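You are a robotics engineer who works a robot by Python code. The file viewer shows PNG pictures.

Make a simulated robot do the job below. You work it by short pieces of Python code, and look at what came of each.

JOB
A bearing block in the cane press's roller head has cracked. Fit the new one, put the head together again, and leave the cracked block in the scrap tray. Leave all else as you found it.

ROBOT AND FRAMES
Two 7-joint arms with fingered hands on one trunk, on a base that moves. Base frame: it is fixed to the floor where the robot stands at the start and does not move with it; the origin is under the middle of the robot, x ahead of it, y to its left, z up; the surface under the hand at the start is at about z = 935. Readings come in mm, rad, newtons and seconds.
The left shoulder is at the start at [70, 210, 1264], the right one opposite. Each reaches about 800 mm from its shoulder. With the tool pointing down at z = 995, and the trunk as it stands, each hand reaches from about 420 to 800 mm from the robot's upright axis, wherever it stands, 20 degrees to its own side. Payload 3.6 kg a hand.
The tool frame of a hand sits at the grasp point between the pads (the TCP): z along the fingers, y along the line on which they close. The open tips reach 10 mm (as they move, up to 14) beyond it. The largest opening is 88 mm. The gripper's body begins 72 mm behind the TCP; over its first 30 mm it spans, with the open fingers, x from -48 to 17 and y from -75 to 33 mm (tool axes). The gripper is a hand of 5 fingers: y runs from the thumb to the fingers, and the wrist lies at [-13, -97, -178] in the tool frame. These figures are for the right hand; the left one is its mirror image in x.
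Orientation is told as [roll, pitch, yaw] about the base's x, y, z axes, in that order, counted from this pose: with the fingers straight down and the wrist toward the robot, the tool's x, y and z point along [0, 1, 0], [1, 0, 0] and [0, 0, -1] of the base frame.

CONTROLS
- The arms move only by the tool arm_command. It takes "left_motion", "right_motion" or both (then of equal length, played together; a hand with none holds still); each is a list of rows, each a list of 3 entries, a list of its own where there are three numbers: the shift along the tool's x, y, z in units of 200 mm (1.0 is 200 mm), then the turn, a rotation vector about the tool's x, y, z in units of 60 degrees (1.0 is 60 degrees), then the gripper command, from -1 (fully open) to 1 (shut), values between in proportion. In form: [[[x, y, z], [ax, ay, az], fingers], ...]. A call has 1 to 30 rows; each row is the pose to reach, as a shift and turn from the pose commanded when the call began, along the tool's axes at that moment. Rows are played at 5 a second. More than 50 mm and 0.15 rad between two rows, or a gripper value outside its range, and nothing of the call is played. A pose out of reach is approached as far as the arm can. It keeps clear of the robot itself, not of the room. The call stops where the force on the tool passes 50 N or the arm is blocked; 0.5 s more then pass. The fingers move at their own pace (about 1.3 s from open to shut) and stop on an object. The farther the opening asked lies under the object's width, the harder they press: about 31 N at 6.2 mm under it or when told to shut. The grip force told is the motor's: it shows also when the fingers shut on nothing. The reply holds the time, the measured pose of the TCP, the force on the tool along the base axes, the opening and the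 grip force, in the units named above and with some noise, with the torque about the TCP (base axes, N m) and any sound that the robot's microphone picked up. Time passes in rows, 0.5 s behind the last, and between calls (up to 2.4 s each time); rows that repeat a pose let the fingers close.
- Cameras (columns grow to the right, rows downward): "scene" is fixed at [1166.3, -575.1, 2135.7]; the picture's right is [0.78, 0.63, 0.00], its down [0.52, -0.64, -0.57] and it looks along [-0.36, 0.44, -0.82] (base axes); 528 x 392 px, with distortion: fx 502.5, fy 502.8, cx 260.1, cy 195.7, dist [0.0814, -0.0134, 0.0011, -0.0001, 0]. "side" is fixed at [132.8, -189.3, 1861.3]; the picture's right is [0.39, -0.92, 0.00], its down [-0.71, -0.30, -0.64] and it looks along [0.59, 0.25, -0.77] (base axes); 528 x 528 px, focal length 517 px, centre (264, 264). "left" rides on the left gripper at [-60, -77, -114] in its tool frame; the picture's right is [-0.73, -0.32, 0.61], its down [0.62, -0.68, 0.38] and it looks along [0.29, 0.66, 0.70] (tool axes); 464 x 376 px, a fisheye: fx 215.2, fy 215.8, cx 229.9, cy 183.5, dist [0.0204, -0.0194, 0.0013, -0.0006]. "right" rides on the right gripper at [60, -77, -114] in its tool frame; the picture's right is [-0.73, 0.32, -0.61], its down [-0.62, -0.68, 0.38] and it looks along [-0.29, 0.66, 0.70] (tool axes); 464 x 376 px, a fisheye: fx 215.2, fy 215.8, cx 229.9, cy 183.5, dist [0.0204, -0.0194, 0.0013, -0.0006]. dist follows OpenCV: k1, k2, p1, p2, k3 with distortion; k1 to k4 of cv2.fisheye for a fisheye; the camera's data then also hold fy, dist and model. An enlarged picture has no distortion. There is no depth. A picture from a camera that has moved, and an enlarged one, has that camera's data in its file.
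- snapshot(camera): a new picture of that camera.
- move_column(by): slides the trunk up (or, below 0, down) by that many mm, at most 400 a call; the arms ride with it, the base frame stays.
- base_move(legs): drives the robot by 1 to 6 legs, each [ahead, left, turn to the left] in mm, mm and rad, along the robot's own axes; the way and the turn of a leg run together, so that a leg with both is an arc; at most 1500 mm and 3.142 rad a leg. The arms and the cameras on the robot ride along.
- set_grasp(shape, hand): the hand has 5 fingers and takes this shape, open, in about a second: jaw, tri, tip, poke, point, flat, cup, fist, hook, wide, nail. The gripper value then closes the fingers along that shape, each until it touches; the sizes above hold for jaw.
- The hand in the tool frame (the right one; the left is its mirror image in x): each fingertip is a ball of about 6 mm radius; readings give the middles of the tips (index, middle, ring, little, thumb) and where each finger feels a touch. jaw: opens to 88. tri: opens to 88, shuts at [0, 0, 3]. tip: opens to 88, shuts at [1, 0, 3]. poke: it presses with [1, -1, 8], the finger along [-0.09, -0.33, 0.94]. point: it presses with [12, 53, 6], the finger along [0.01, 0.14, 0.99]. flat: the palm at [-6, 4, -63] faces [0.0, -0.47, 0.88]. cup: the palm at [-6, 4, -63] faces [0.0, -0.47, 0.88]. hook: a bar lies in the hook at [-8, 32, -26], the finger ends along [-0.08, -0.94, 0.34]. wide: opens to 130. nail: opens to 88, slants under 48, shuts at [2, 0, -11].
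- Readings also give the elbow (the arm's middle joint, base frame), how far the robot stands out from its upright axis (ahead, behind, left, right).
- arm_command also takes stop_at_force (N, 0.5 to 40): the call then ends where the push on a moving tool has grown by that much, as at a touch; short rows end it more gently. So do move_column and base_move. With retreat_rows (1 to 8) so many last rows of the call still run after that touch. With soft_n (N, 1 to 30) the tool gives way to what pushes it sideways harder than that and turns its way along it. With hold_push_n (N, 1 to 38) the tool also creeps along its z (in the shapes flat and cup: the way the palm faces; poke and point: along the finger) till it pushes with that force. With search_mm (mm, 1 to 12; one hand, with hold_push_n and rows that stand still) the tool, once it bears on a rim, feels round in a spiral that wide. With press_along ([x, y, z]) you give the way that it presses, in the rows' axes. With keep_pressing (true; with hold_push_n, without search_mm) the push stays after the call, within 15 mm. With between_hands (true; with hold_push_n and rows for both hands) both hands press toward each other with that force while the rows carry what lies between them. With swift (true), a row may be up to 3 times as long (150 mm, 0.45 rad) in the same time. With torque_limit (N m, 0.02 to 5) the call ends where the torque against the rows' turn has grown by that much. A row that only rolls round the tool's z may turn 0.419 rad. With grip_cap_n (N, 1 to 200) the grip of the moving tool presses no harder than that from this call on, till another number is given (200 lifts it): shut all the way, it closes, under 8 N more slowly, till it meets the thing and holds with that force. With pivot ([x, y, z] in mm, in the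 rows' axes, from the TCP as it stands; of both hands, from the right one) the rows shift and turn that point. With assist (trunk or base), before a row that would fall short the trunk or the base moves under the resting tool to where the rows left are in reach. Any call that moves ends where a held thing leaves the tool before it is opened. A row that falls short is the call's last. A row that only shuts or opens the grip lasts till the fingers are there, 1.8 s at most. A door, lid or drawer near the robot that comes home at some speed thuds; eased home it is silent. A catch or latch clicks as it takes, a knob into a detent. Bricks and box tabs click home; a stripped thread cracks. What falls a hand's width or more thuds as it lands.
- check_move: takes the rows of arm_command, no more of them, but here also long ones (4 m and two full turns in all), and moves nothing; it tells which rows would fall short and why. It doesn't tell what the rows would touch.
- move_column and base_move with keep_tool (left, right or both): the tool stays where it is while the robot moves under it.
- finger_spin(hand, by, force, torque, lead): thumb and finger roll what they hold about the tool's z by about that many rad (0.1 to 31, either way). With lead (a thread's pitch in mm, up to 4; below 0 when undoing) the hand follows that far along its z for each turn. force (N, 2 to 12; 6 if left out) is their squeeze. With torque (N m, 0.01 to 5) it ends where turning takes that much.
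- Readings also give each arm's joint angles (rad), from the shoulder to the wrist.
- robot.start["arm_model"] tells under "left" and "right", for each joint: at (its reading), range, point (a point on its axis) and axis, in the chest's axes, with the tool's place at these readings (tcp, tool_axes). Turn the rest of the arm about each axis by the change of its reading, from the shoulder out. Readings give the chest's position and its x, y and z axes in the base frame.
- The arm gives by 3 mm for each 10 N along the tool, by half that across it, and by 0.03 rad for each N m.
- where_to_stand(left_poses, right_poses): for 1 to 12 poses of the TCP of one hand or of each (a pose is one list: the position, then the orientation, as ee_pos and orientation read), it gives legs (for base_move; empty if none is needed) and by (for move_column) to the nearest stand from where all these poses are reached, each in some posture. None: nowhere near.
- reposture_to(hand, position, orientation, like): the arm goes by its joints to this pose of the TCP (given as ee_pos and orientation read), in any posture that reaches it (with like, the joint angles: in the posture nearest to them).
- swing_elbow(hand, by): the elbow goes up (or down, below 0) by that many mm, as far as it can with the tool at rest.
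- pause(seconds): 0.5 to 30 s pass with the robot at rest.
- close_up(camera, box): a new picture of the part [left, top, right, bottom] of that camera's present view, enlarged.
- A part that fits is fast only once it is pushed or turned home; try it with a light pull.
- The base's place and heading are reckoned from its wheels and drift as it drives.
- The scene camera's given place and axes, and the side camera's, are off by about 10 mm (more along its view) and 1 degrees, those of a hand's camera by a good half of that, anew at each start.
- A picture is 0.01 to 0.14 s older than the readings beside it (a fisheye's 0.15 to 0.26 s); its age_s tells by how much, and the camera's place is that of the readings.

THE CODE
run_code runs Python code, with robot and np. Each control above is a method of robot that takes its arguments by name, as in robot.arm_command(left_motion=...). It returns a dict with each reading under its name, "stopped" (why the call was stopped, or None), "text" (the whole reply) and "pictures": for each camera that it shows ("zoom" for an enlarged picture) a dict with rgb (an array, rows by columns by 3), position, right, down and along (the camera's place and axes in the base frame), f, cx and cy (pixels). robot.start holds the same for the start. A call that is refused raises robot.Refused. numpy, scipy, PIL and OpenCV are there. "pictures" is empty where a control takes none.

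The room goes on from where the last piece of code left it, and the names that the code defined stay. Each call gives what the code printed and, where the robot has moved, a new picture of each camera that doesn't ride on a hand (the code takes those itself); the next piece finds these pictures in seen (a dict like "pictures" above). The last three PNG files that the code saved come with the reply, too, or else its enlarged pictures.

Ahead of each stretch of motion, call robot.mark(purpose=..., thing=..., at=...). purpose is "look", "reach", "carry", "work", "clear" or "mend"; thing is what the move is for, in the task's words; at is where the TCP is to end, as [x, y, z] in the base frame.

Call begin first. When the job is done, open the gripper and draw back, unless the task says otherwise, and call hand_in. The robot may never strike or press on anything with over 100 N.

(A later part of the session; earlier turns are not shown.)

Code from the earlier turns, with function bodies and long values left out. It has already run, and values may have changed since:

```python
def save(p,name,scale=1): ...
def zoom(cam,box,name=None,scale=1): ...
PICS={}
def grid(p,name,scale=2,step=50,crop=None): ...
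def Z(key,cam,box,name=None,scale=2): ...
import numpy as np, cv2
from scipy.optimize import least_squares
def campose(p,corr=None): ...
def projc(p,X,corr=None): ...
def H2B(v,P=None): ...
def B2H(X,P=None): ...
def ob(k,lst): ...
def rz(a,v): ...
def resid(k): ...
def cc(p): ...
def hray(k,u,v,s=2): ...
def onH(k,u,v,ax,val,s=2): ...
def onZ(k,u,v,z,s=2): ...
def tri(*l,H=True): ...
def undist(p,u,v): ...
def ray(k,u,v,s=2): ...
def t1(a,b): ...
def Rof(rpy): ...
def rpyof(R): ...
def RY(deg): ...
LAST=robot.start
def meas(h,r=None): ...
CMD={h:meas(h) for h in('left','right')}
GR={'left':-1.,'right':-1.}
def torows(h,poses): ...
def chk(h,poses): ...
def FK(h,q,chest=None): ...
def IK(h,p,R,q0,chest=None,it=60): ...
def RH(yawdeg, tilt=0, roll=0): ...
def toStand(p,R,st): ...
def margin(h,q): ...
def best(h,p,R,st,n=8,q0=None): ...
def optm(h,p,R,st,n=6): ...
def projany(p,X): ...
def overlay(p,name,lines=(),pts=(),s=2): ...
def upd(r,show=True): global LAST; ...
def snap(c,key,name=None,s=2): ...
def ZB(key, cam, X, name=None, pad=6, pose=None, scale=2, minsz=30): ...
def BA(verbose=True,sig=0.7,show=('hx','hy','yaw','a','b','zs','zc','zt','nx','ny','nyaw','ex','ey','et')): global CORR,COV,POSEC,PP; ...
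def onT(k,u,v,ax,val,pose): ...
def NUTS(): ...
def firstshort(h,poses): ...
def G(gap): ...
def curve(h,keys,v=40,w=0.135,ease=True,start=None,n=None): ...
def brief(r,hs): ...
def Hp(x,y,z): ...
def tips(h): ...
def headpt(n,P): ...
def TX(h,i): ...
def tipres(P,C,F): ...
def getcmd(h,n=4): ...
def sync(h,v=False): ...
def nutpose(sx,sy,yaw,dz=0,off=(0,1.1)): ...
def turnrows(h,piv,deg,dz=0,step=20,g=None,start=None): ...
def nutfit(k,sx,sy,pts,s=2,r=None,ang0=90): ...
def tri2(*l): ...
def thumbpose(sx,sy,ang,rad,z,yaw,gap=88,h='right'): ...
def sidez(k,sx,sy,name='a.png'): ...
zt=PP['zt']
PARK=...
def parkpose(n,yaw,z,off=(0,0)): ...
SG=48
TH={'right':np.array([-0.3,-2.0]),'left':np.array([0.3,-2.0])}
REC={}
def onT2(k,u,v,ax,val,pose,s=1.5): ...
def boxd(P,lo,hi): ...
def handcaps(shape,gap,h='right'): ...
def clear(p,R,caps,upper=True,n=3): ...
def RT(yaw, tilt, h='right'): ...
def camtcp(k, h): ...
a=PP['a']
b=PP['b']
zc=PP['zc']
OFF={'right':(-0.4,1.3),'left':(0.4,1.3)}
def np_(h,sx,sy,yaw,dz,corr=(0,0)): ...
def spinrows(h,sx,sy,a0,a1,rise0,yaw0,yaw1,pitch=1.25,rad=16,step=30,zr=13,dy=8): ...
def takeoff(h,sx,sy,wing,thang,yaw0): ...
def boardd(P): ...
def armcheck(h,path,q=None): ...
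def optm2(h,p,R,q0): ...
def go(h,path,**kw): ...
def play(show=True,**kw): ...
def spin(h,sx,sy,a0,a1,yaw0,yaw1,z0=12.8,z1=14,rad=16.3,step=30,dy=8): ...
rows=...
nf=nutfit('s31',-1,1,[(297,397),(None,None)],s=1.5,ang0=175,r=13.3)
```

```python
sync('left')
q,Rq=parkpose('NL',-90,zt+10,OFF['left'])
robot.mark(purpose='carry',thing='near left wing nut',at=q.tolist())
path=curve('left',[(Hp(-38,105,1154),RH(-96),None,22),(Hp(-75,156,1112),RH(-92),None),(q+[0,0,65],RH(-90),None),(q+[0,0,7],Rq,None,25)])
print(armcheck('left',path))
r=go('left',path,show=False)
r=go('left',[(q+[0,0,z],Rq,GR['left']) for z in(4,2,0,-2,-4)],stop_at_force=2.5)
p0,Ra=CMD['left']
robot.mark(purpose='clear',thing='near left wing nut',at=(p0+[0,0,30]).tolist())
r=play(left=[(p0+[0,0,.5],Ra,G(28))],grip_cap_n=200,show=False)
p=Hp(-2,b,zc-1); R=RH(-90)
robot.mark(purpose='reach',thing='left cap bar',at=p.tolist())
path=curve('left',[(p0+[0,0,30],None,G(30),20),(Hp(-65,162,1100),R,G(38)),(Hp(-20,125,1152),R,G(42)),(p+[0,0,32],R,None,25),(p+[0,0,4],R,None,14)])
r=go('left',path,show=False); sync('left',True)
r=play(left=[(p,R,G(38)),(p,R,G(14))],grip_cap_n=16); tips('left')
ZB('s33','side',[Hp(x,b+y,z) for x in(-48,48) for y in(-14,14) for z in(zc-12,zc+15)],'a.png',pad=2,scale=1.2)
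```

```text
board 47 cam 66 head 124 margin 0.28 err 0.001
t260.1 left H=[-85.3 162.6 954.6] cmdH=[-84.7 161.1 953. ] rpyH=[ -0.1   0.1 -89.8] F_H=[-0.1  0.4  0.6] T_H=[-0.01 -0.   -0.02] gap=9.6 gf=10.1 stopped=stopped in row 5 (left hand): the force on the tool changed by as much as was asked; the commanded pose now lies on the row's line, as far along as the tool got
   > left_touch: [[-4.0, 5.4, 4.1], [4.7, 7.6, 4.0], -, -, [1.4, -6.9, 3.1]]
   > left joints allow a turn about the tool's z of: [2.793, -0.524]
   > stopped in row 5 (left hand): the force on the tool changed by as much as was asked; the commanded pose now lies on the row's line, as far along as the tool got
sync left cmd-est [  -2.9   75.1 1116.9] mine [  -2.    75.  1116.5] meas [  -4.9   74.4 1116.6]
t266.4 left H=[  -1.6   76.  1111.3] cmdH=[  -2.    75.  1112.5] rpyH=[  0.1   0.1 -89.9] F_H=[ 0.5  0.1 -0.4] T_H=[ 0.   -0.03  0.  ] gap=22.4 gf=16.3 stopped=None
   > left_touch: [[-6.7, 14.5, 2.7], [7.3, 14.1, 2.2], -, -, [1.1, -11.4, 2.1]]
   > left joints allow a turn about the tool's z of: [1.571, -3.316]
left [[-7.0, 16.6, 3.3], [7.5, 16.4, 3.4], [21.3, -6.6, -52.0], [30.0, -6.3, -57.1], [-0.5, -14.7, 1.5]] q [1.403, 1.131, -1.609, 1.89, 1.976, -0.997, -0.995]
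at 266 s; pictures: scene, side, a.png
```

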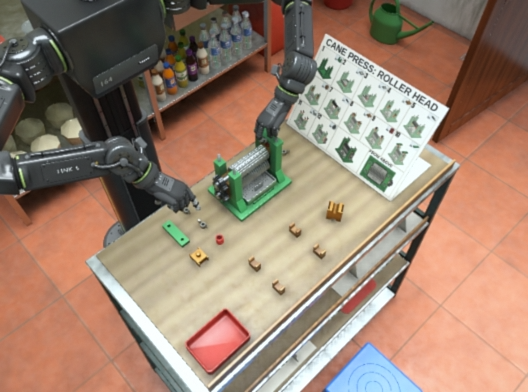

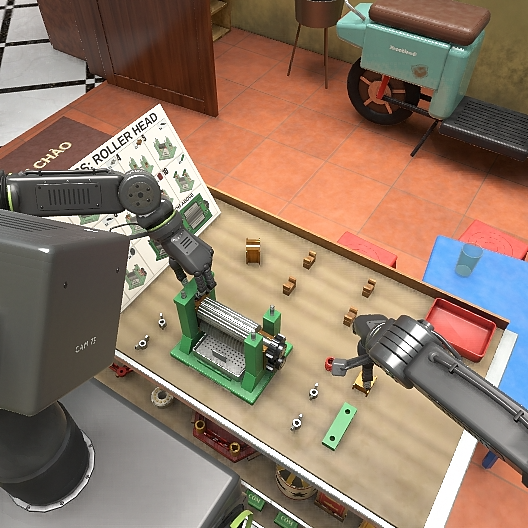

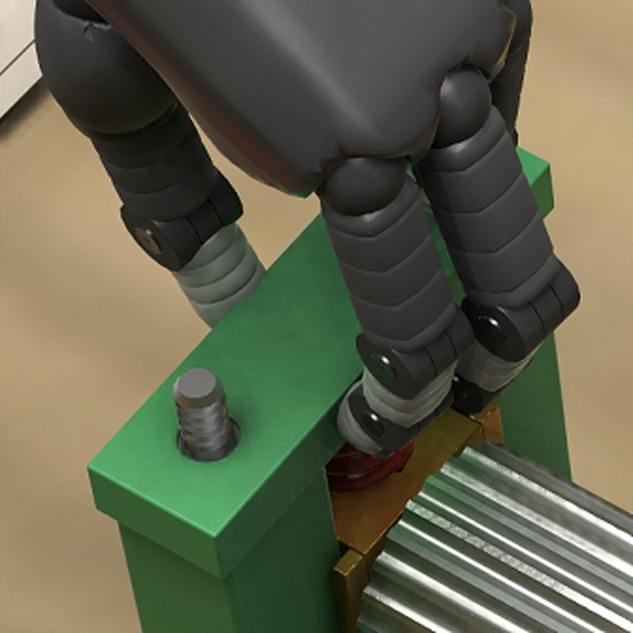

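```python
q,Rq=parkpose('capL',-90,zt+10)
robot.mark(purpose='carry',thing='left cap bar',at=q.tolist())
r=go('left',[(p+[0,0,z],R,G(14)) for z in(3,9,16,24,32)],stop_at_force=8)
if not r['stopped']:
    path=curve('left',[(Hp(8,108,1157),None,None,22),(Hp(85,156,1105),None,None),(q+[0,0,60],None,None),(q+[0,0,7],Rq,None,25)])
    print(armcheck('left',path))
    r=go('left',path,show=False)
    r=go('left',[(q+[0,0,z],Rq,GR['left']) for z in(4,2,0,-2,-4)],stop_at_force=3); tips('left')
    bx=[Hp(x,b+y,z) for x in(-30,30) for y in(-14,14) for z in(zc-40,zc+15)]
    ZB('s34','side',bx,'a.png',pad=2,scale=1.5); ZB('c16','scene',bx,'b.png',pad=2,scale=1.5)
```

```text
t268.2 left H=[  -2.4   74.7 1144.1] cmdH=[  -2.    75.  1144.5] rpyH=[  0.1   0.1 -89.9] F_H=[ 0.5  0.2 -1.8] T_H=[-0.01  0.03  0.01] gap=22.5 gf=16.1 stopped=None
   > left_touch: [[-7.1, 14.3, 3.2], [7.3, 13.7, 2.7], -, -, [0.2, -13.5, 2.4]]
   > left joints allow a turn about the tool's z of: [1.396, -3.491]
board 53 cam 56 head 124 margin 0.21 err 0.000
t272.5 left H=[116.6 160.4 953.5] cmdH=[115.8 159.7 953.7] rpyH=[  0.1   0.1 -89.9] F_H=[-0.  -0.4 -2.1] T_H=[ 0.   -0.01  0.  ] gap=22.4 gf=16.0 stopped=stopped in row 5 (left hand): the force on the tool changed by as much as was asked; the commanded pose now lies on the row's line, as far along as the tool got
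   > left_touch: [[-6.9, 13.5, 2.6], [7.1, 12.4, 4.0], -, -, [-0.1, -12.8, 2.8]]
   > left joints allow a turn about the tool's z of: [0.175, -0.873]
   > stopped in row 5 (left hand): the force on the tool changed by as much as was asked; the commanded pose now lies on the row's line, as far along as the tool got
left [[-7.0, 16.6, 3.3], [7.5, 16.4, 3.4], [20.8, -3.7, -54.9], [30.2, -5.3, -58.9], [-0.5, -14.7, 1.5]] q [1.108, 0.67, -1.508, 0.759, 2.187, -1.178, -1.759]
at 273 s; pictures: scene, side, a.png, b.png
```

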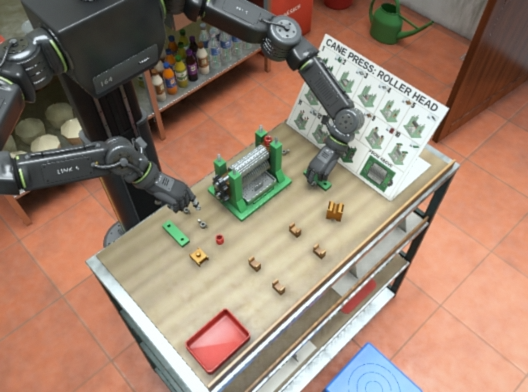

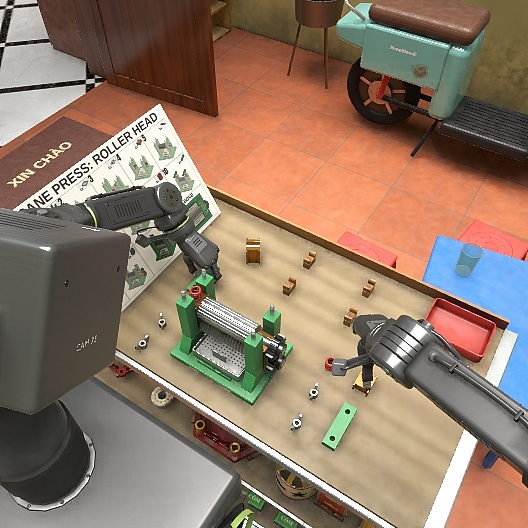

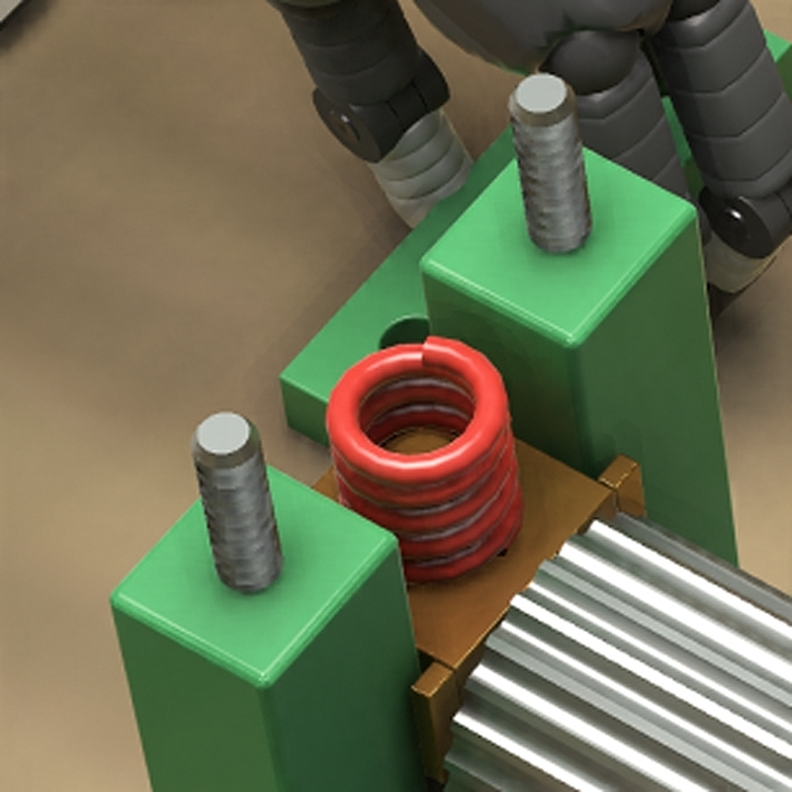

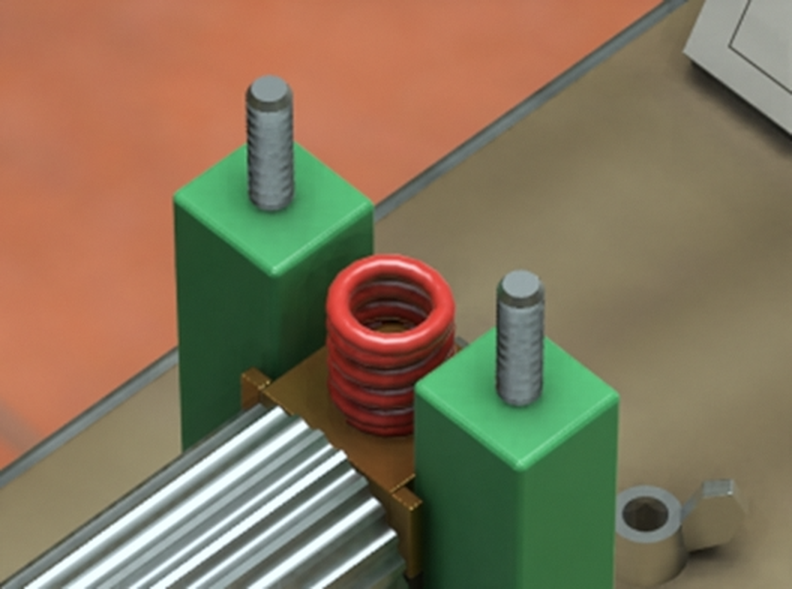

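```python
X,e=tri2(('s34',418,412,1.5),('c16',390,302,1.5)); print(X,e,tri2(('s34',222,432,1.5),('c16',269,91,1.5)),tri2(('s34',542,92,1.5),('c16',520,285,1.5)))
p0,Ra=CMD['left']; REC['capL']=(p0.copy(),Ra.copy())
robot.mark(purpose='clear',thing='left cap bar',at=(p0+[0,0,30]).tolist())
r=play(left=[(p0-[0,0,.5],Ra,G(38))],grip_cap_n=200,show=False)
R=RT(-90,13,'left'); pc=Hp(X[0],X[1],1094.5); p=pc-R@np.array([0,0.8,2.8])
robot.mark(purpose='reach',thing='left spring',at=p.tolist())
path=curve('left',[(p0+[0,0,35],None,G(38),20),(Hp(85,158,1090),RT(-90,6,'left'),None),(Hp(15,115,1152),R,None),(p+[0,0,48],R,None,25),(p+[0,0,14],R,None,16)])
print(min(clear(pp,RR,handcaps('tri',38,'left'),n=1)[0][1] for pp,RR,g in path[1:]))
r=go('left',path,show=False); sync('left',True)
r=go('left',[(p+[0,0,7],R,G(38)),(p,R,G(38))],stop_at_force=3)
if not r['stopped']:
    r=play(left=[(p,R,G(8))],grip_cap_n=9); tips('left')
    REC['sprL_seat']=(p.copy(),R.copy())
    q=Hp(*PARK['sprL'],943+18)-R@np.array([0,0.8,2.8])
    robot.mark(purpose='carry',thing='left spring',at=q.tolist())
    r=go('left',[(p+[0,0,z],R,G(8)) for z in(3,9,17,27)],stop_at_force=5)
    ZB('c17','scene',bx,'b.png',pad=2,scale=1.2)
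```

```text
[   0.01   73.93 1099.8 ] [0.16, 0.16] (array([ -29.77,   75.09, 1127.53]), [0.38, 0.38]) (array([  30.19,   74.79, 1127.95]), [0.24, 0.24])
11.2
sync left cmd-est [  -1.1   75.7 1111.2] mine [  -0.6   74.7 1111.2] meas [  -1.8   76.2 1111.4]
t278.9 left H=[   0.3   73.9 1096.1] cmdH=[  -0.6   74.7 1097.2] rpyH=[ 12.9   0.3 -89.8] F_H=[ 0.6 -0.6 -0.7] T_H=[ 0.02  0.03 -0.01] gap=38.4 gf=0.1 stopped=None
   > left joints allow a turn about the tool's z of: [3.142, -1.571]
t280.4 left H=[   0.2   73.9 1096.1] cmdH=[  -0.6   74.7 1097.2] rpyH=[ 12.9   0.3 -89.8] F_H=[ 0.9 -0.7  0.2] T_H=[-0.01  0.02  0.  ] gap=17.4 gf=6.3 stopped=None
   > left_mean force: [-0.35, -0.05, 0.02]
   > left_touch: [[-5.0, 9.1, 3.5], [4.8, 10.8, 2.5], -, -, [0.6, -10.9, 2.1]]
   > right_mean force: [-0.06, 0.19, -0.27]
   > left joints allow a turn about the tool's z of: [3.142, -1.571]
left [[-7.3, 10.9, 3.3], [6.5, 13.3, 2.8], [20.4, -5.6, -51.0], [29.8, -6.7, -56.1], [0.6, -16.7, 2.0]] q [1.251, 1.208, -1.527, 2.028, 1.724, -0.803, -0.983]
t282.1 left H=[  -1.4   73.8 1123.6] cmdH=[  -0.6   74.7 1124.2] rpyH=[ 12.9   0.3 -89.8] F_H=[-0.1 -1.2 -0.9] T_H=[-0.02  0.01 -0.01] gap=17.7 gf=5.9 stopped=None
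   > left_touch: [[-4.7, 9.3, 4.5], [5.4, 10.6, 2.4], -, -, [1.6, -10.7, 2.1]]
   > left joints allow a turn about the tool's z of: [2.967, -1.571]
at 282 s; pictures: scene, side, b.png
```

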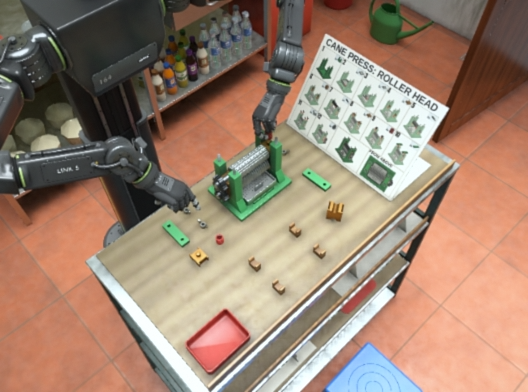

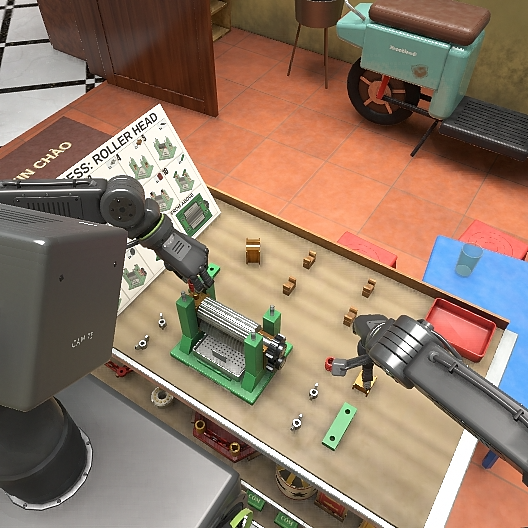

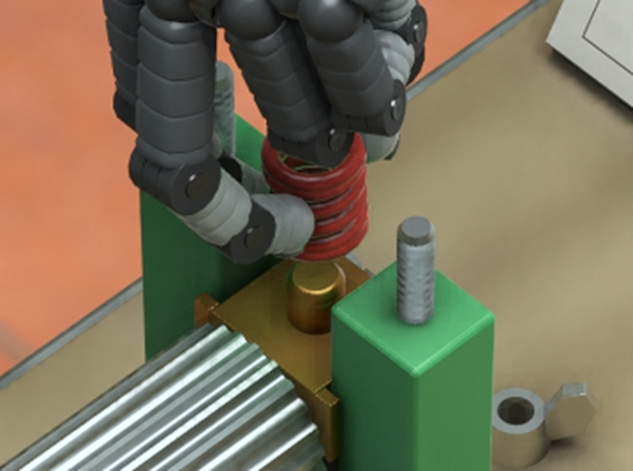

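```python
path=curve('left',[(p+[0,0,40],None,None,20),(Hp(6,120,1142),None,None,25),(Hp(30,158,1085),None,None),(q+[0,0,50],None,None),(q+[0,0,8],R,None,22)])
r=go('left',path,show=False)
r=go('left',[(q+[0,0,z],R,GR['left']) for z in(5,3,1,-1,-3)],stop_at_force=2)
p0,Ra=CMD['left']; REC['sprL']=(p0.copy(),Ra.copy())
box=[Hp(x,b+y,z) for x in(-22,22) for y in(-22,22) for z in(1075,1105)]
ZB('s35','side',box,'a.png',pad=2,scale=1.2); ZB('c18','scene',box,'b.png',pad=2,scale=1.2)
robot.mark(purpose='clear',thing='left spring',at=Hp(5,135,1155).tolist())
r=play(left=[(p0+[0,0,.5],Ra,G(36))],grip_cap_n=200,show=False)
R=RT(-90,27,'left')
r=go('left',curve('left',[(p0+[0,0,35],None,G(40),18),(Hp(25,160,1070),RT(-90,20,'left'),G(60)),(Hp(5,135,1155),R,G(88))]),show=False)
r=upd(robot.set_grasp(shape='tip',hand='left'),False); GR['left']=-1; brief(r,['left']); tips('left')
```

```text
t288.4 left H=[ 34.7 160.7 960.4] cmdH=[ 34.4 160.8 960.7] rpyH=[ 12.9  -0.4 -89.8] F_H=[-0.7 -0.2  0.3] T_H=[-0.    0.01 -0.01] gap=7.7 gf=0.0 stopped=None
   > left joints allow a turn about the tool's z of: [2.618, -0.524]
t292.7 left H=[   4.3  133.7 1154.8] cmdH=[   5.  135. 1155.] rpyH=[ 26.9  -0.1 -89.9] F_H=[0.3 0.  0.5] T_H=[ 0.01  0.   -0.02] gap=76.7 gf=0.2 stopped=None
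left [[-1.3, 50.6, 1.3], [8.6, -2.8, -37.3], [20.9, -4.9, -44.8], [30.6, -5.5, -52.1], [0.6, -50.1, 0.8]] q [1.168, 1.456, -1.319, 2.126, 1.819, -0.752, -1.232]
at 293 s; pictures: scene, side, a.png, b.png
```

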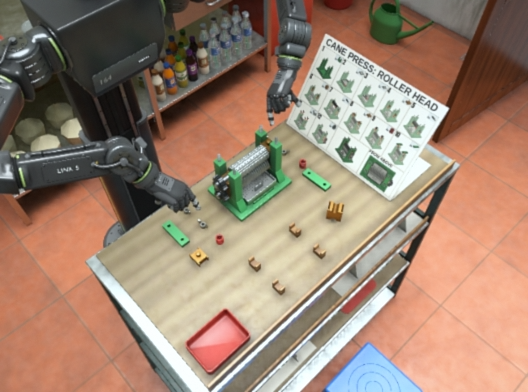

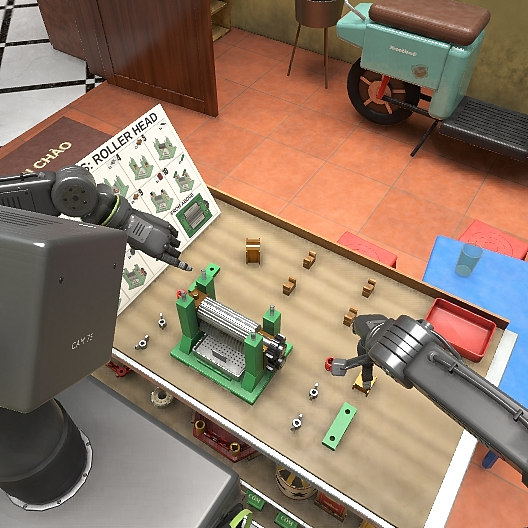

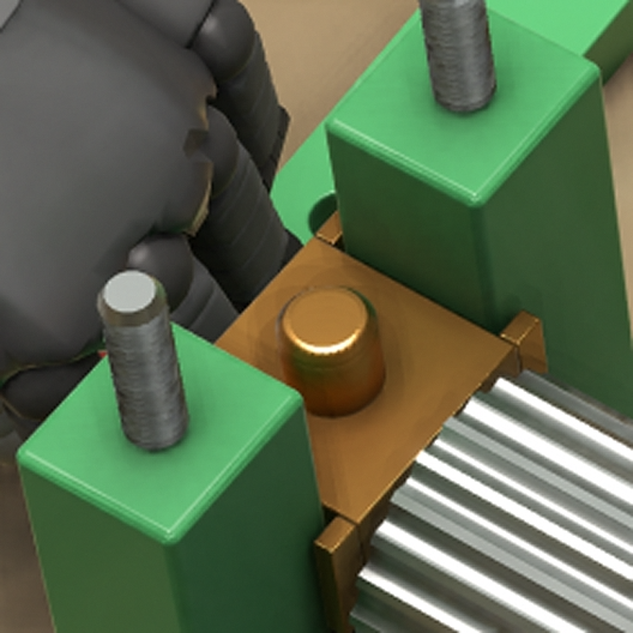

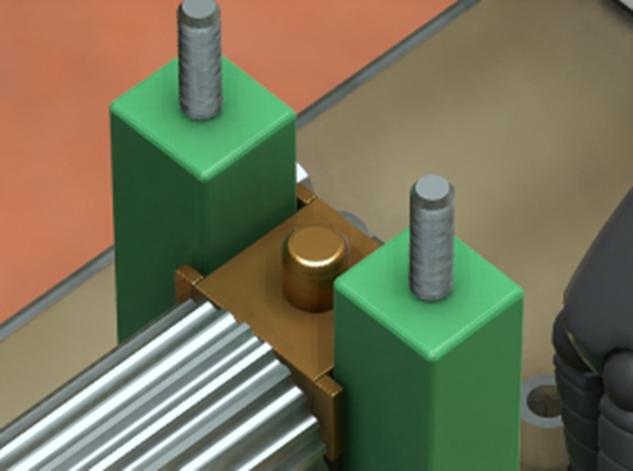

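```python
bx2=[Hp(x,y,z) for x in(-10,90) for y in(125,200) for z in(943,975)]
ZB('c19','scene',bx2,'a.png',pad=2,scale=1.5); ZB('s36','side',bx2,'b.png',pad=2,scale=1.2)
print('spigot',tri2(('s35',323,317,1.2),('c18',314,246,1.2)))
```

```text
spigot (array([   0.24,   74.98, 1088.82]), [0.51, 0.51])
at 295 s; pictures: a.png, b.png
```

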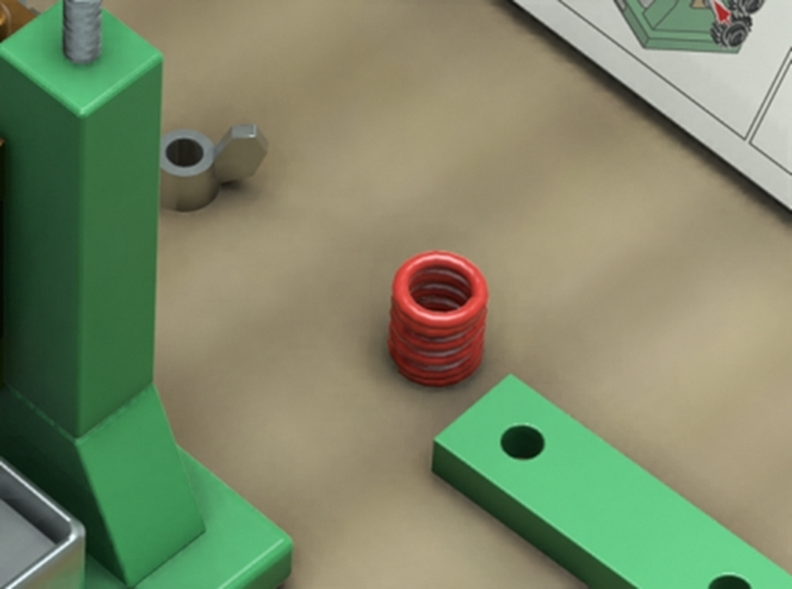

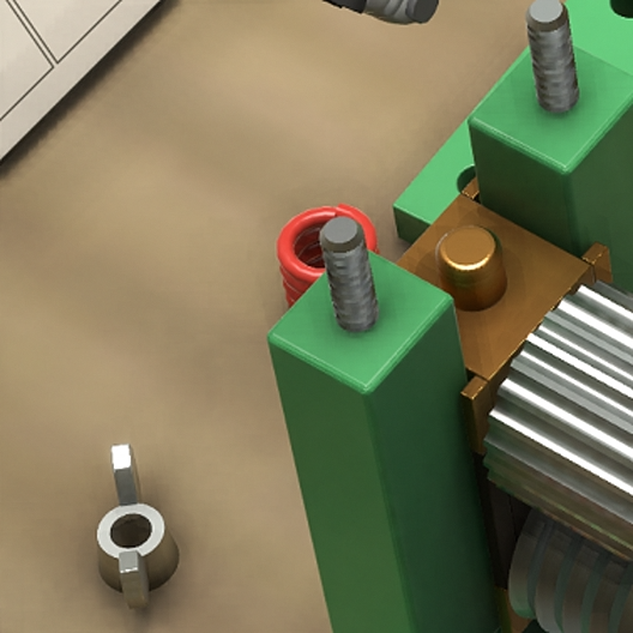

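```python
print('spring',onH('c19',440,287,'z',967,s=1.5),tri2(('c19',440,287,1.5),('s36',328,245,1.2)))
sync('left',True)
R=RT(-90,27,'left'); p=Hp(0.3,76.3,1083.5)-R@np.array([-0.3,0,3])
robot.mark(purpose='reach',thing='left top block',at=p.tolist())
path=curve('left',[(p+[0,0,58],R,G(30),25),(p+[0,0,30],R,G(16),16),(p+[0,0,13],R,G(16),10)])
r=go('left',path); tips('left'); sync('left',True)
pm,Rm=meas('left'); print('tips H',B2H(pm+np.array(LAST['left_fingertips'])[[0,4]]@Rm.T))
ZB('L9a','left',box,'a.png',pad=2,scale=1.2,pose='L9'); ZB('c20','scene',box,'b.png',pad=2,scale=1.5)
```

```text
spring [ 50.85 167.99 967.  ] (array([ 50.64, 168.06, 966.5 ]), [0.21, 0.21])
sync left cmd-est [   4.4  135.6 1154.9] mine [   5.  135. 1155.] meas [   4.3  133.7 1154.8]
t299.4 left H=[  -1.9   77.2 1098.7] cmdH=[  -0.8   76.3 1099.3] rpyH=[ 26.9  -0.1 -89.9] F_H=[ 0.5 -0.4  0.2] T_H=[0.02 0.   0.  ] gap=16.3 gf=0.1 stopped=None
   > left joints allow a turn about the tool's z of: [3.142, -0.349]
left [[0.2, 12.2, 3.2], [6.4, -3.2, -40.3], [20.9, -4.9, -44.8], [31.7, -7.0, -52.8], [0.5, -14.9, 1.7]] q [1.199, 1.311, -1.531, 2.173, 1.482, -0.595, -0.944]
sync left cmd-est [  -0.6   75.9 1098.8] mine [  -0.8   76.3 1099.3] meas [  -1.9   77.2 1098.7]
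tips H [[  -0.29   64.97 1095.96]
 [  -0.73   92.07 1097.38]]
at 300 s; pictures: scene, side, a.png, b.png
```

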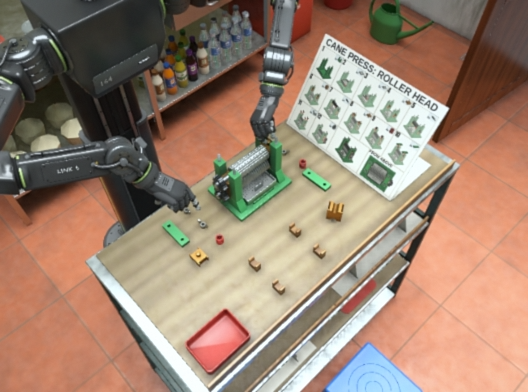

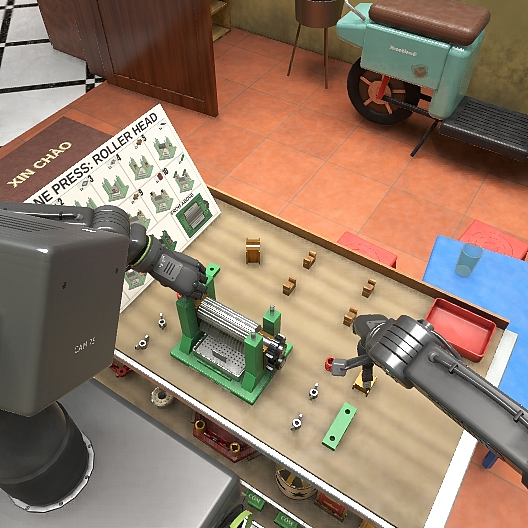

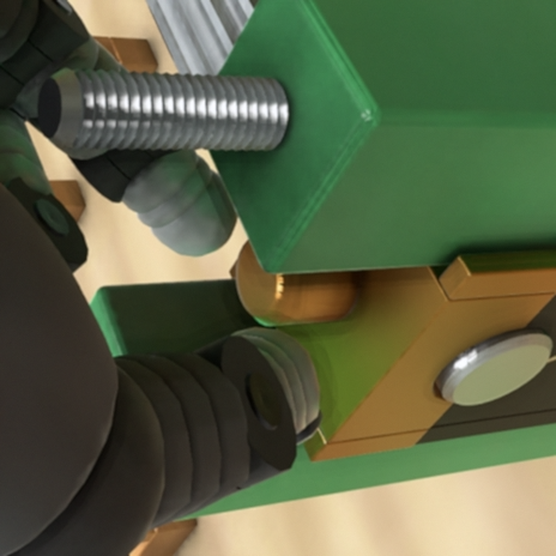

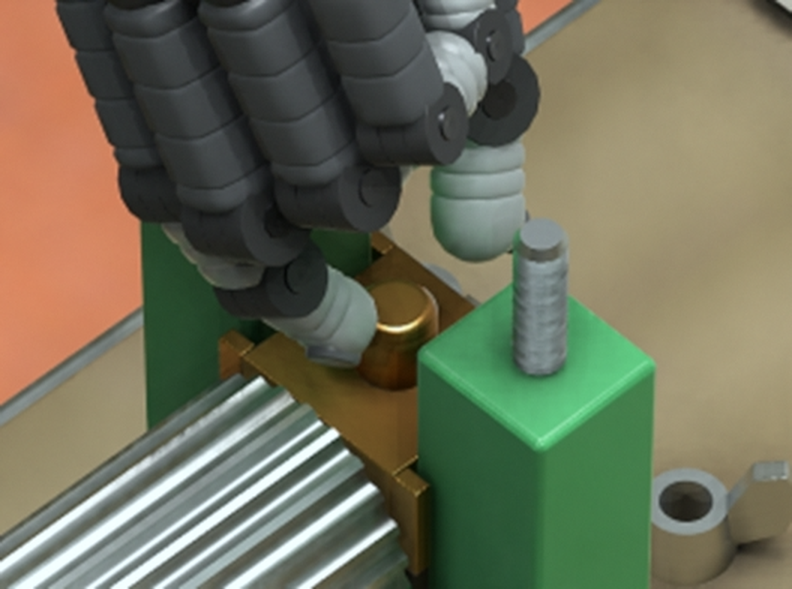

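```python
p=Hp(0.6,75.6,1083)-R@np.array([-0.3,0,3])
r=go('left',[(p+[0,0,z],R,G(16)) for z in(9,6,3,1.5,0)],stop_at_force=4); tips('left')
p=CMD['left'][0]
r=play(left=[(p,R,G(0))],grip_cap_n=11); tips('left')
REC['blkL_seat']=(p.copy(),R.copy())
robot.mark(purpose='carry',thing='left top block',at=Hp(*PARK['blkL'],975).tolist())
r=play(left=[(p+[0,0,z],R,G(0)) for z in(2,6,11)]); tips('left')
ZB('L10a','left',box,'a.png',pad=2,scale=1.2,pose='L10'); ZB('c21','scene',box,'b.png',pad=2,scale=1.2)
```

```text
t303.5 left H=[   0.1   76.2 1088.2] cmdH=[  -0.4   76.  1088.2] rpyH=[ 27.3   0.3 -90.1] F_H=[0.8 0.4 1.3] T_H=[-0.05 -0.02  0.02] gap=13.7 gf=0.1 stopped=stopped in row 5 (left hand): the force on the tool changed by as much as was asked; the commanded pose now lies on the row's line, as far along as the tool got
   > left_touch: [[-2.0, 15.6, 9.0], -, -, -, -]
   > left joints allow a turn about the tool's z of: [3.142, -0.175]
   > stopped in row 5 (left hand): the force on the tool changed by as much as was asked; the commanded pose now lies on the row's line, as far along as the tool got
left [[0.1, 12.9, 3.9], [6.4, -3.2, -40.3], [20.9, -4.9, -44.8], [31.7, -7.0, -52.8], [0.6, -14.4, 2.8]] q [1.178, 1.302, -1.538, 2.166, 1.445, -0.576, -0.935]
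t304.4 left H=[  -0.    75.4 1089.1] cmdH=[  -0.4   76.  1088.2] rpyH=[ 26.8  -0.3 -90.1] F_H=[ 0.7 -0.9  3.7] T_H=[-0.05  0.02  0.  ] gap=6.4 gf=10.5 stopped=None
   > left_touch: [[-1.9, 8.2, 5.0], -, -, -, [0.9, -4.4, 2.9]]
   > left joints allow a turn about the tool's z of: [3.142, -0.175]
left [[-1.0, 10.1, 4.2], [7.1, -3.7, -42.4], [20.7, -6.3, -49.0], [30.2, -7.4, -53.8], [-1.1, -9.3, 1.6]] q [1.178, 1.299, -1.536, 2.155, 1.471, -0.574, -0.955]
t305.8 left H=[   0.6   75.8 1098. ] cmdH=[  -0.4   76.  1099.2] rpyH=[ 26.7  -0.2 -90.1] F_H=[-0.7 -1.3 -2. ] T_H=[-0.02  0.03  0.04] gap=7.0 gf=9.7 stopped=None
   > left_touch: [[-0.3, 7.4, 4.4], -, -, -, [0.1, -5.8, 3.4]]
   > left joints allow a turn about the tool's z of: [3.142, -0.349]
left [[-1.0, 10.1, 4.2], [5.6, -2.1, -49.1], [20.6, -5.1, -54.2], [31.7, -5.8, -59.0], [-0.5, -10.1, 3.1]] q [1.194, 1.309, -1.522, 2.171, 1.485, -0.599, -0.946]
at 306 s; pictures: scene, side, a.png, b.png
```

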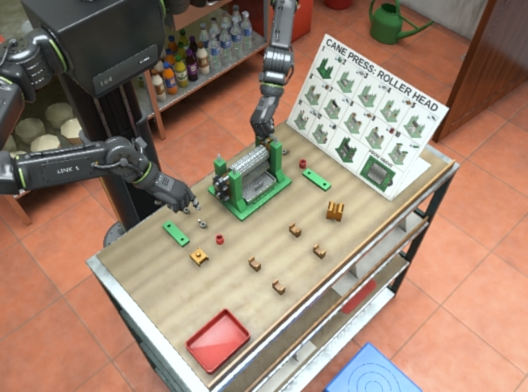

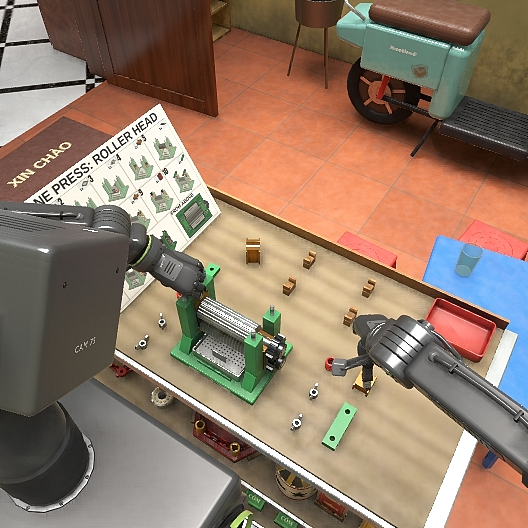

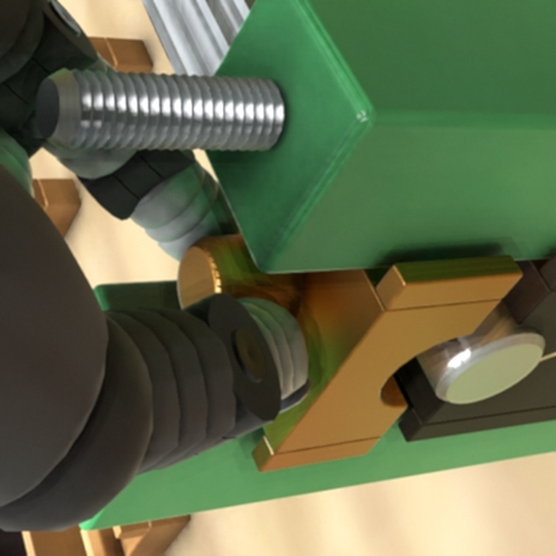

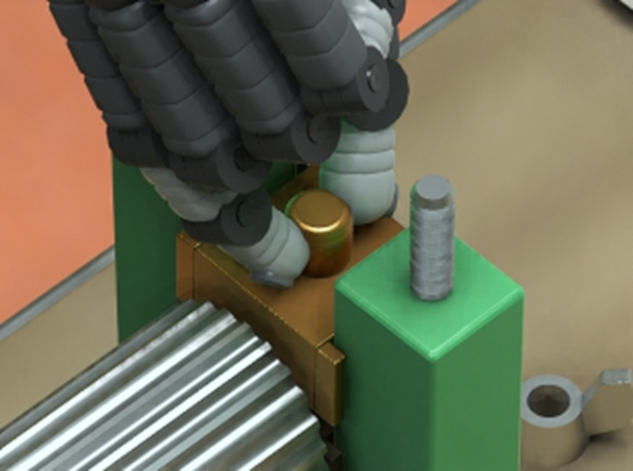

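```python
PARK['blkL']=(140,85)
q=p+(Hp(*PARK['blkL'],943)-Hp(0.2,75,1057.5))
path=curve('left',[(p+[0,0,68],None,None,15),(Hp(25,112,1172),None,None,22),(Hp(115,105,1140),None,None,32),(q+[0,0,70],None,None,32),(q+[0,0,6],R,None,20)],start=(p+[0,0,57],R,G(0)))
print(len(path),min((clear(pp,RR,handcaps('tip',10,'left'),n=1)[0][::-1] for pp,RR,g in path)),armcheck('left',path)); print([B2H(x[0]).round(0) for x in path[:7]])
r=go('left',[(p+[0,0,z],R,G(0)) for z in(15,24,36,48,57)],stop_at_force=6)
if not r['stopped']:
    r=go('left',path,show=False)
    r=go('left',[(q+[0,0,z],R,GR['left']) for z in(3,1,-1,-3)],stop_at_force=2.5); tips('left')
    ZB('s37','side',[Hp(x,b+y,z) for x in(-25,25) for y in(-25,20) for z in(1020,1090)],'b.png',pad=2,scale=1.2)
    ZB('c22','scene',[q+[x,y,z] for x in(-25,25) for y in(-25,25) for z in(-32,10)],'c.png',pad=2,scale=1)
```

```text
14 (27.1, 'index-table') board 84 cam 108 head 50 margin 0.30 err 0.001
[array([  -0.,   76., 1153.]), array([   3.,   84., 1163.]), array([  16.,  106., 1171.]), array([  35.,  113., 1171.]), array([  68.,  112., 1163.]), array([ 100.,  108., 1151.]), array([ 118.,  104., 1135.])]
t309.3 left H=[   0.5   75.6 1109. ] cmdH=[   0.9   75.  1108.3] rpyH=[ 26.8  -0.2 -90.1] F_H=[ 0.4  0.2 -0.1] T_H=[-0.01 -0.01  0.05] gap=0.0 gf=8.3 stopped=stopped in row 3 (left hand): the held thing left the tool; the commanded pose is now the measured one
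   > left joints allow a turn about the tool's z of: [3.142, -0.349]
   > stopped in row 3 (left hand): the held thing left the tool; the commanded pose is now the measured one
at 309 s; pictures: scene, side
```

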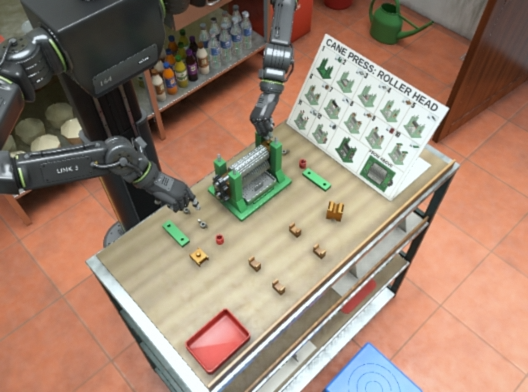

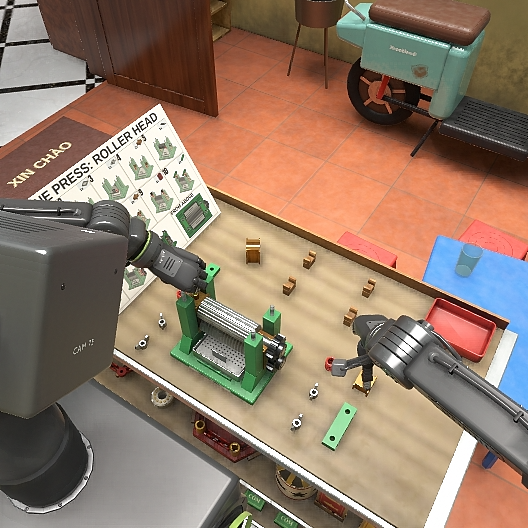

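```python
tips('left')
ZB('L11a','left',box,'a.png',pad=2,scale=1.2,pose='L11'); ZB('c23','scene',box,'b.png',pad=2,scale=1.2)
for k in['L10a']: overlay(k,'c.png',[],[Hp(0.24,75,1088.8+10),Hp(-a,b,1128)],s=1.2)
```

```text
left [[-1.0, 4.7, 3.1], [6.7, -3.7, -39.9], [21.0, -6.2, -46.9], [30.1, -6.9, -51.8], [0.3, -6.4, 3.2]] q [1.206, 1.314, -1.501, 2.18, 1.503, -0.623, -0.941]
at 312 s; pictures: a.png, b.png, c.png
```

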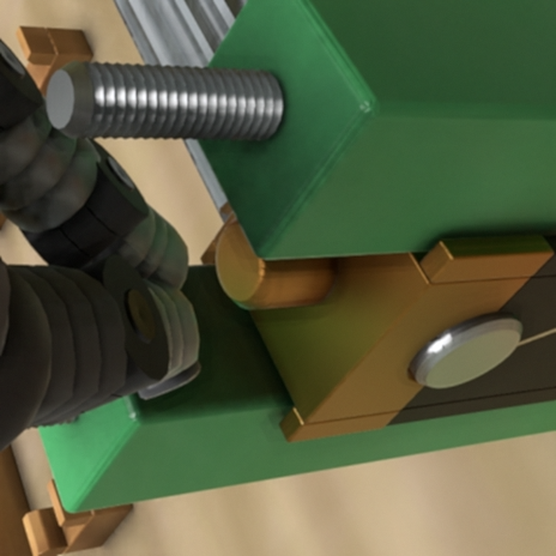

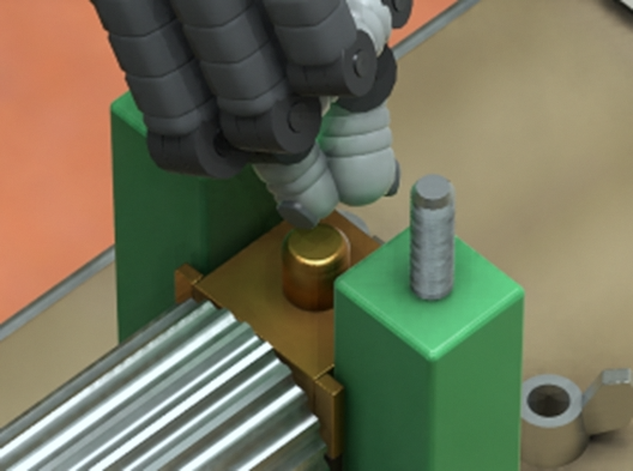

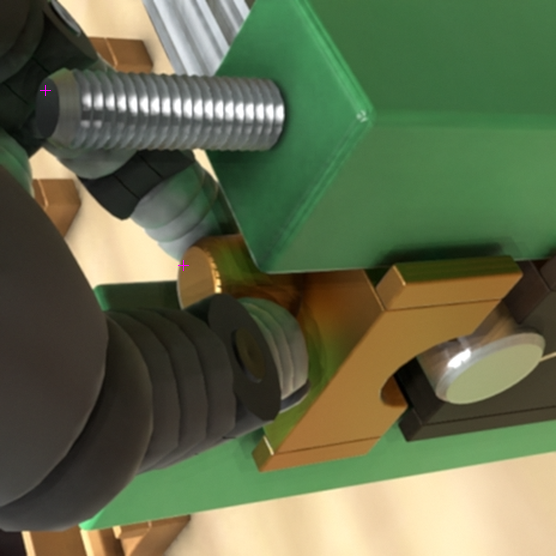

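```python
print('c20',onH('c20',335,325,'z',1095.5,s=1.5),onH('c20',478,215,'z',1095.5,s=1.5),'spig',onH('c20',398,303,'z',1088.8,s=1.5))
print('c21',onH('c21',278,250,'z',1094,s=1.2),onH('c21',360,187,'z',1094,s=1.2),'spig',onH('c21',319,210,'z',1098,s=1.2))
print('c23',onH('c23',306,194,'z',1105.5,s=1.2),onH('c23',360,170,'z',1105,s=1.2),'spig',onH('c23',315,243,'z',1088.8,s=1.2))
print('R c10',onH('c10',457,221,'z',1096,s=1.5),onH('c10',315,327,'z',1096,s=1.5),'spig',onH('c10',389,296,'z',1088.6,s=1.5))
print('R c12',onH('c12',450,243,'z',1095,s=1.5),onH('c12',343,322,'z',1095,s=1.5),'spig',onH('c12',385,245,'z',1098.6,s=1.5))
def fitshift(k,obs,s):
    p=PICS[k]
    def res(d): return np.concatenate([projany(p,H2B(np.array(X)-d))[0]*s-np.array(uv) for X,uv in obs]+[d*2])
    q=least_squares(res,np.zeros(3)); return q.x.round(1),q.fun[:-3].round(0)
for k,o in {'L9a':[((-a,b,1128),(47,108)),((-42.3,b+11.2,1102),(368,117)),((0.24,75,1088.8),(254,280)),((-21,91,1075.8),(450,298))],
            'L11a':[((-a,b,1128),(60,100)),((-42.3,b+11.2,1102),(367,107)),((0.24,75,1088.8),(238,263)),((-21,91,1075.8),(433,284)),((42.3,b+11.2,1102),(70,505))]}.items():
    print(k,'hand is really at reading +',fitshift(k,o,1.2),B2H(PICS[k]['position']))
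sync('left',True)
```

```text
c20 [   1.42   62.03 1095.5 ] [   0.33   91.49 1095.5 ] spig [   0.29   75.56 1088.8 ]
c21 [  -0.05   65.87 1094.  ] [  -0.82   87.   1094.  ] spig [   0.69   75.34 1098.  ]
c23 [   1.2    71.64 1105.5 ] [   3.39   82.91 1105.  ] spig [  -0.03   75.02 1088.8 ]
R c10 [   1.25  -63.13 1096.  ] [   1.85  -89.56 1096.  ] spig [  -0.01  -75.16 1088.6 ]
R c12 [   2.87  -65.91 1095.  ] [   3.2   -85.73 1095.  ] spig [  -0.73  -74.38 1098.6 ]
L9a hand is really at reading + (array([-2.9, -0.7,  0.9]), array([ -3.,   9., -11.,   4.,  -3.,   2.,  19., -18.])) [-105.01  155.09 1171.2 ]
L11a hand is really at reading + (array([-4.4,  1.8,  1.8]), array([  1.,   7.,  -8.,   4.,  -3.,   3.,  19., -20.,  -8.,   5.])) [-103.25  152.94 1181.8 ]
sync left cmd-est [   1.2   75.4 1108.6] mine [   0.9   75.  1108.3] meas [   0.5   75.6 1109. ]
at 314 s; pictures: scene, side
```

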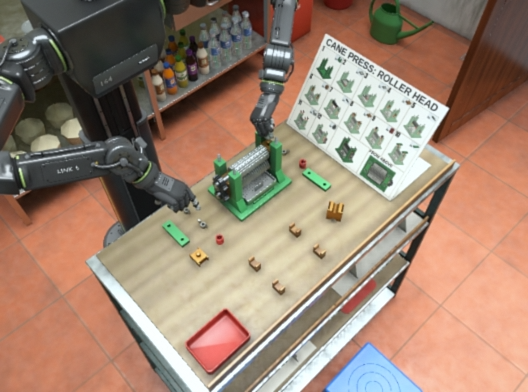

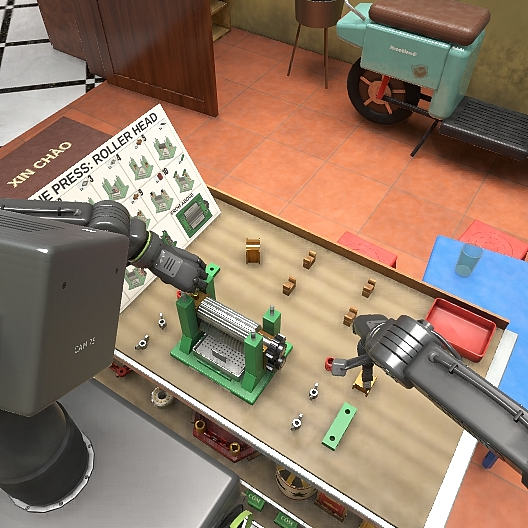

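```python
p=Hp(-0.3,76,1083)-R@np.array([-0.3,0,3])
robot.mark(purpose='mend',thing='left top block',at=p.tolist())
r=play(left=[(p+[0,0,19],R,G(16)),(p+[0,0,13],R,G(16))],grip_cap_n=200,show=False)
r=go('left',[(p+[0,0,z],R,G(16)) for z in(9,6,3.5,2)],stop_at_force=5); tips('left')
p2=p-[0,0,2.5]+(Hp(0,-.7,0)-Hp(0,0,0))
r=play(left=[(p+[0,0,1],R,G(11)),(p2*.5+p*.5,R,G(11)),(p2,R,G(11))]); tips('left')
ZB('L12a','left',box,'a.png',pad=2,scale=1.2,pose='L12'); ZB('c24','scene',box,'b.png',pad=2,scale=1.2)
```

```text
t316.2 left H=[  -2.5   76.4 1089.7] cmdH=[  -1.4   76.  1087.8] rpyH=[ 27.3   0.1 -90.1] F_H=[0.4 0.2 0.7] T_H=[-0.01 -0.01  0.02] gap=16.3 gf=0.1 stopped=None
   > left_touch: [[-2.7, 14.4, 9.8], -, -, -, -]
   > left joints allow a turn about the tool's z of: [3.142, -0.175]
left [[0.6, 13.1, 3.2], [6.7, -3.7, -39.9], [21.0, -6.2, -46.9], [30.1, -6.9, -51.8], [-0.3, -14.3, 2.1]] q [1.162, 1.306, -1.522, 2.168, 1.447, -0.578, -0.937]
t317.5 left H=[  -2.9   75.7 1086.8] cmdH=[  -1.4   75.3 1083.3] rpyH=[ 27.3   0.  -90. ] F_H=[-1.   1.6  9.5] T_H=[-0.04 -0.03  0.04] gap=12.1 gf=7.6 stopped=None
   > left_touch: [[-0.9, 6.6, 4.6], -, -, -, [0.1, -7.0, 3.4]]
   > left joints allow a turn about the tool's z of: [3.142, -0.175]
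left [[-1.3, 8.4, 2.3], [6.9, -3.0, -46.6], [20.6, -6.3, -53.2], [30.5, -5.8, -57.5], [0.0, -9.9, 0.8]] q [1.157, 1.3, -1.522, 2.164, 1.442, -0.572, -0.937]
at 318 s; pictures: scene, side, a.png, b.png
```

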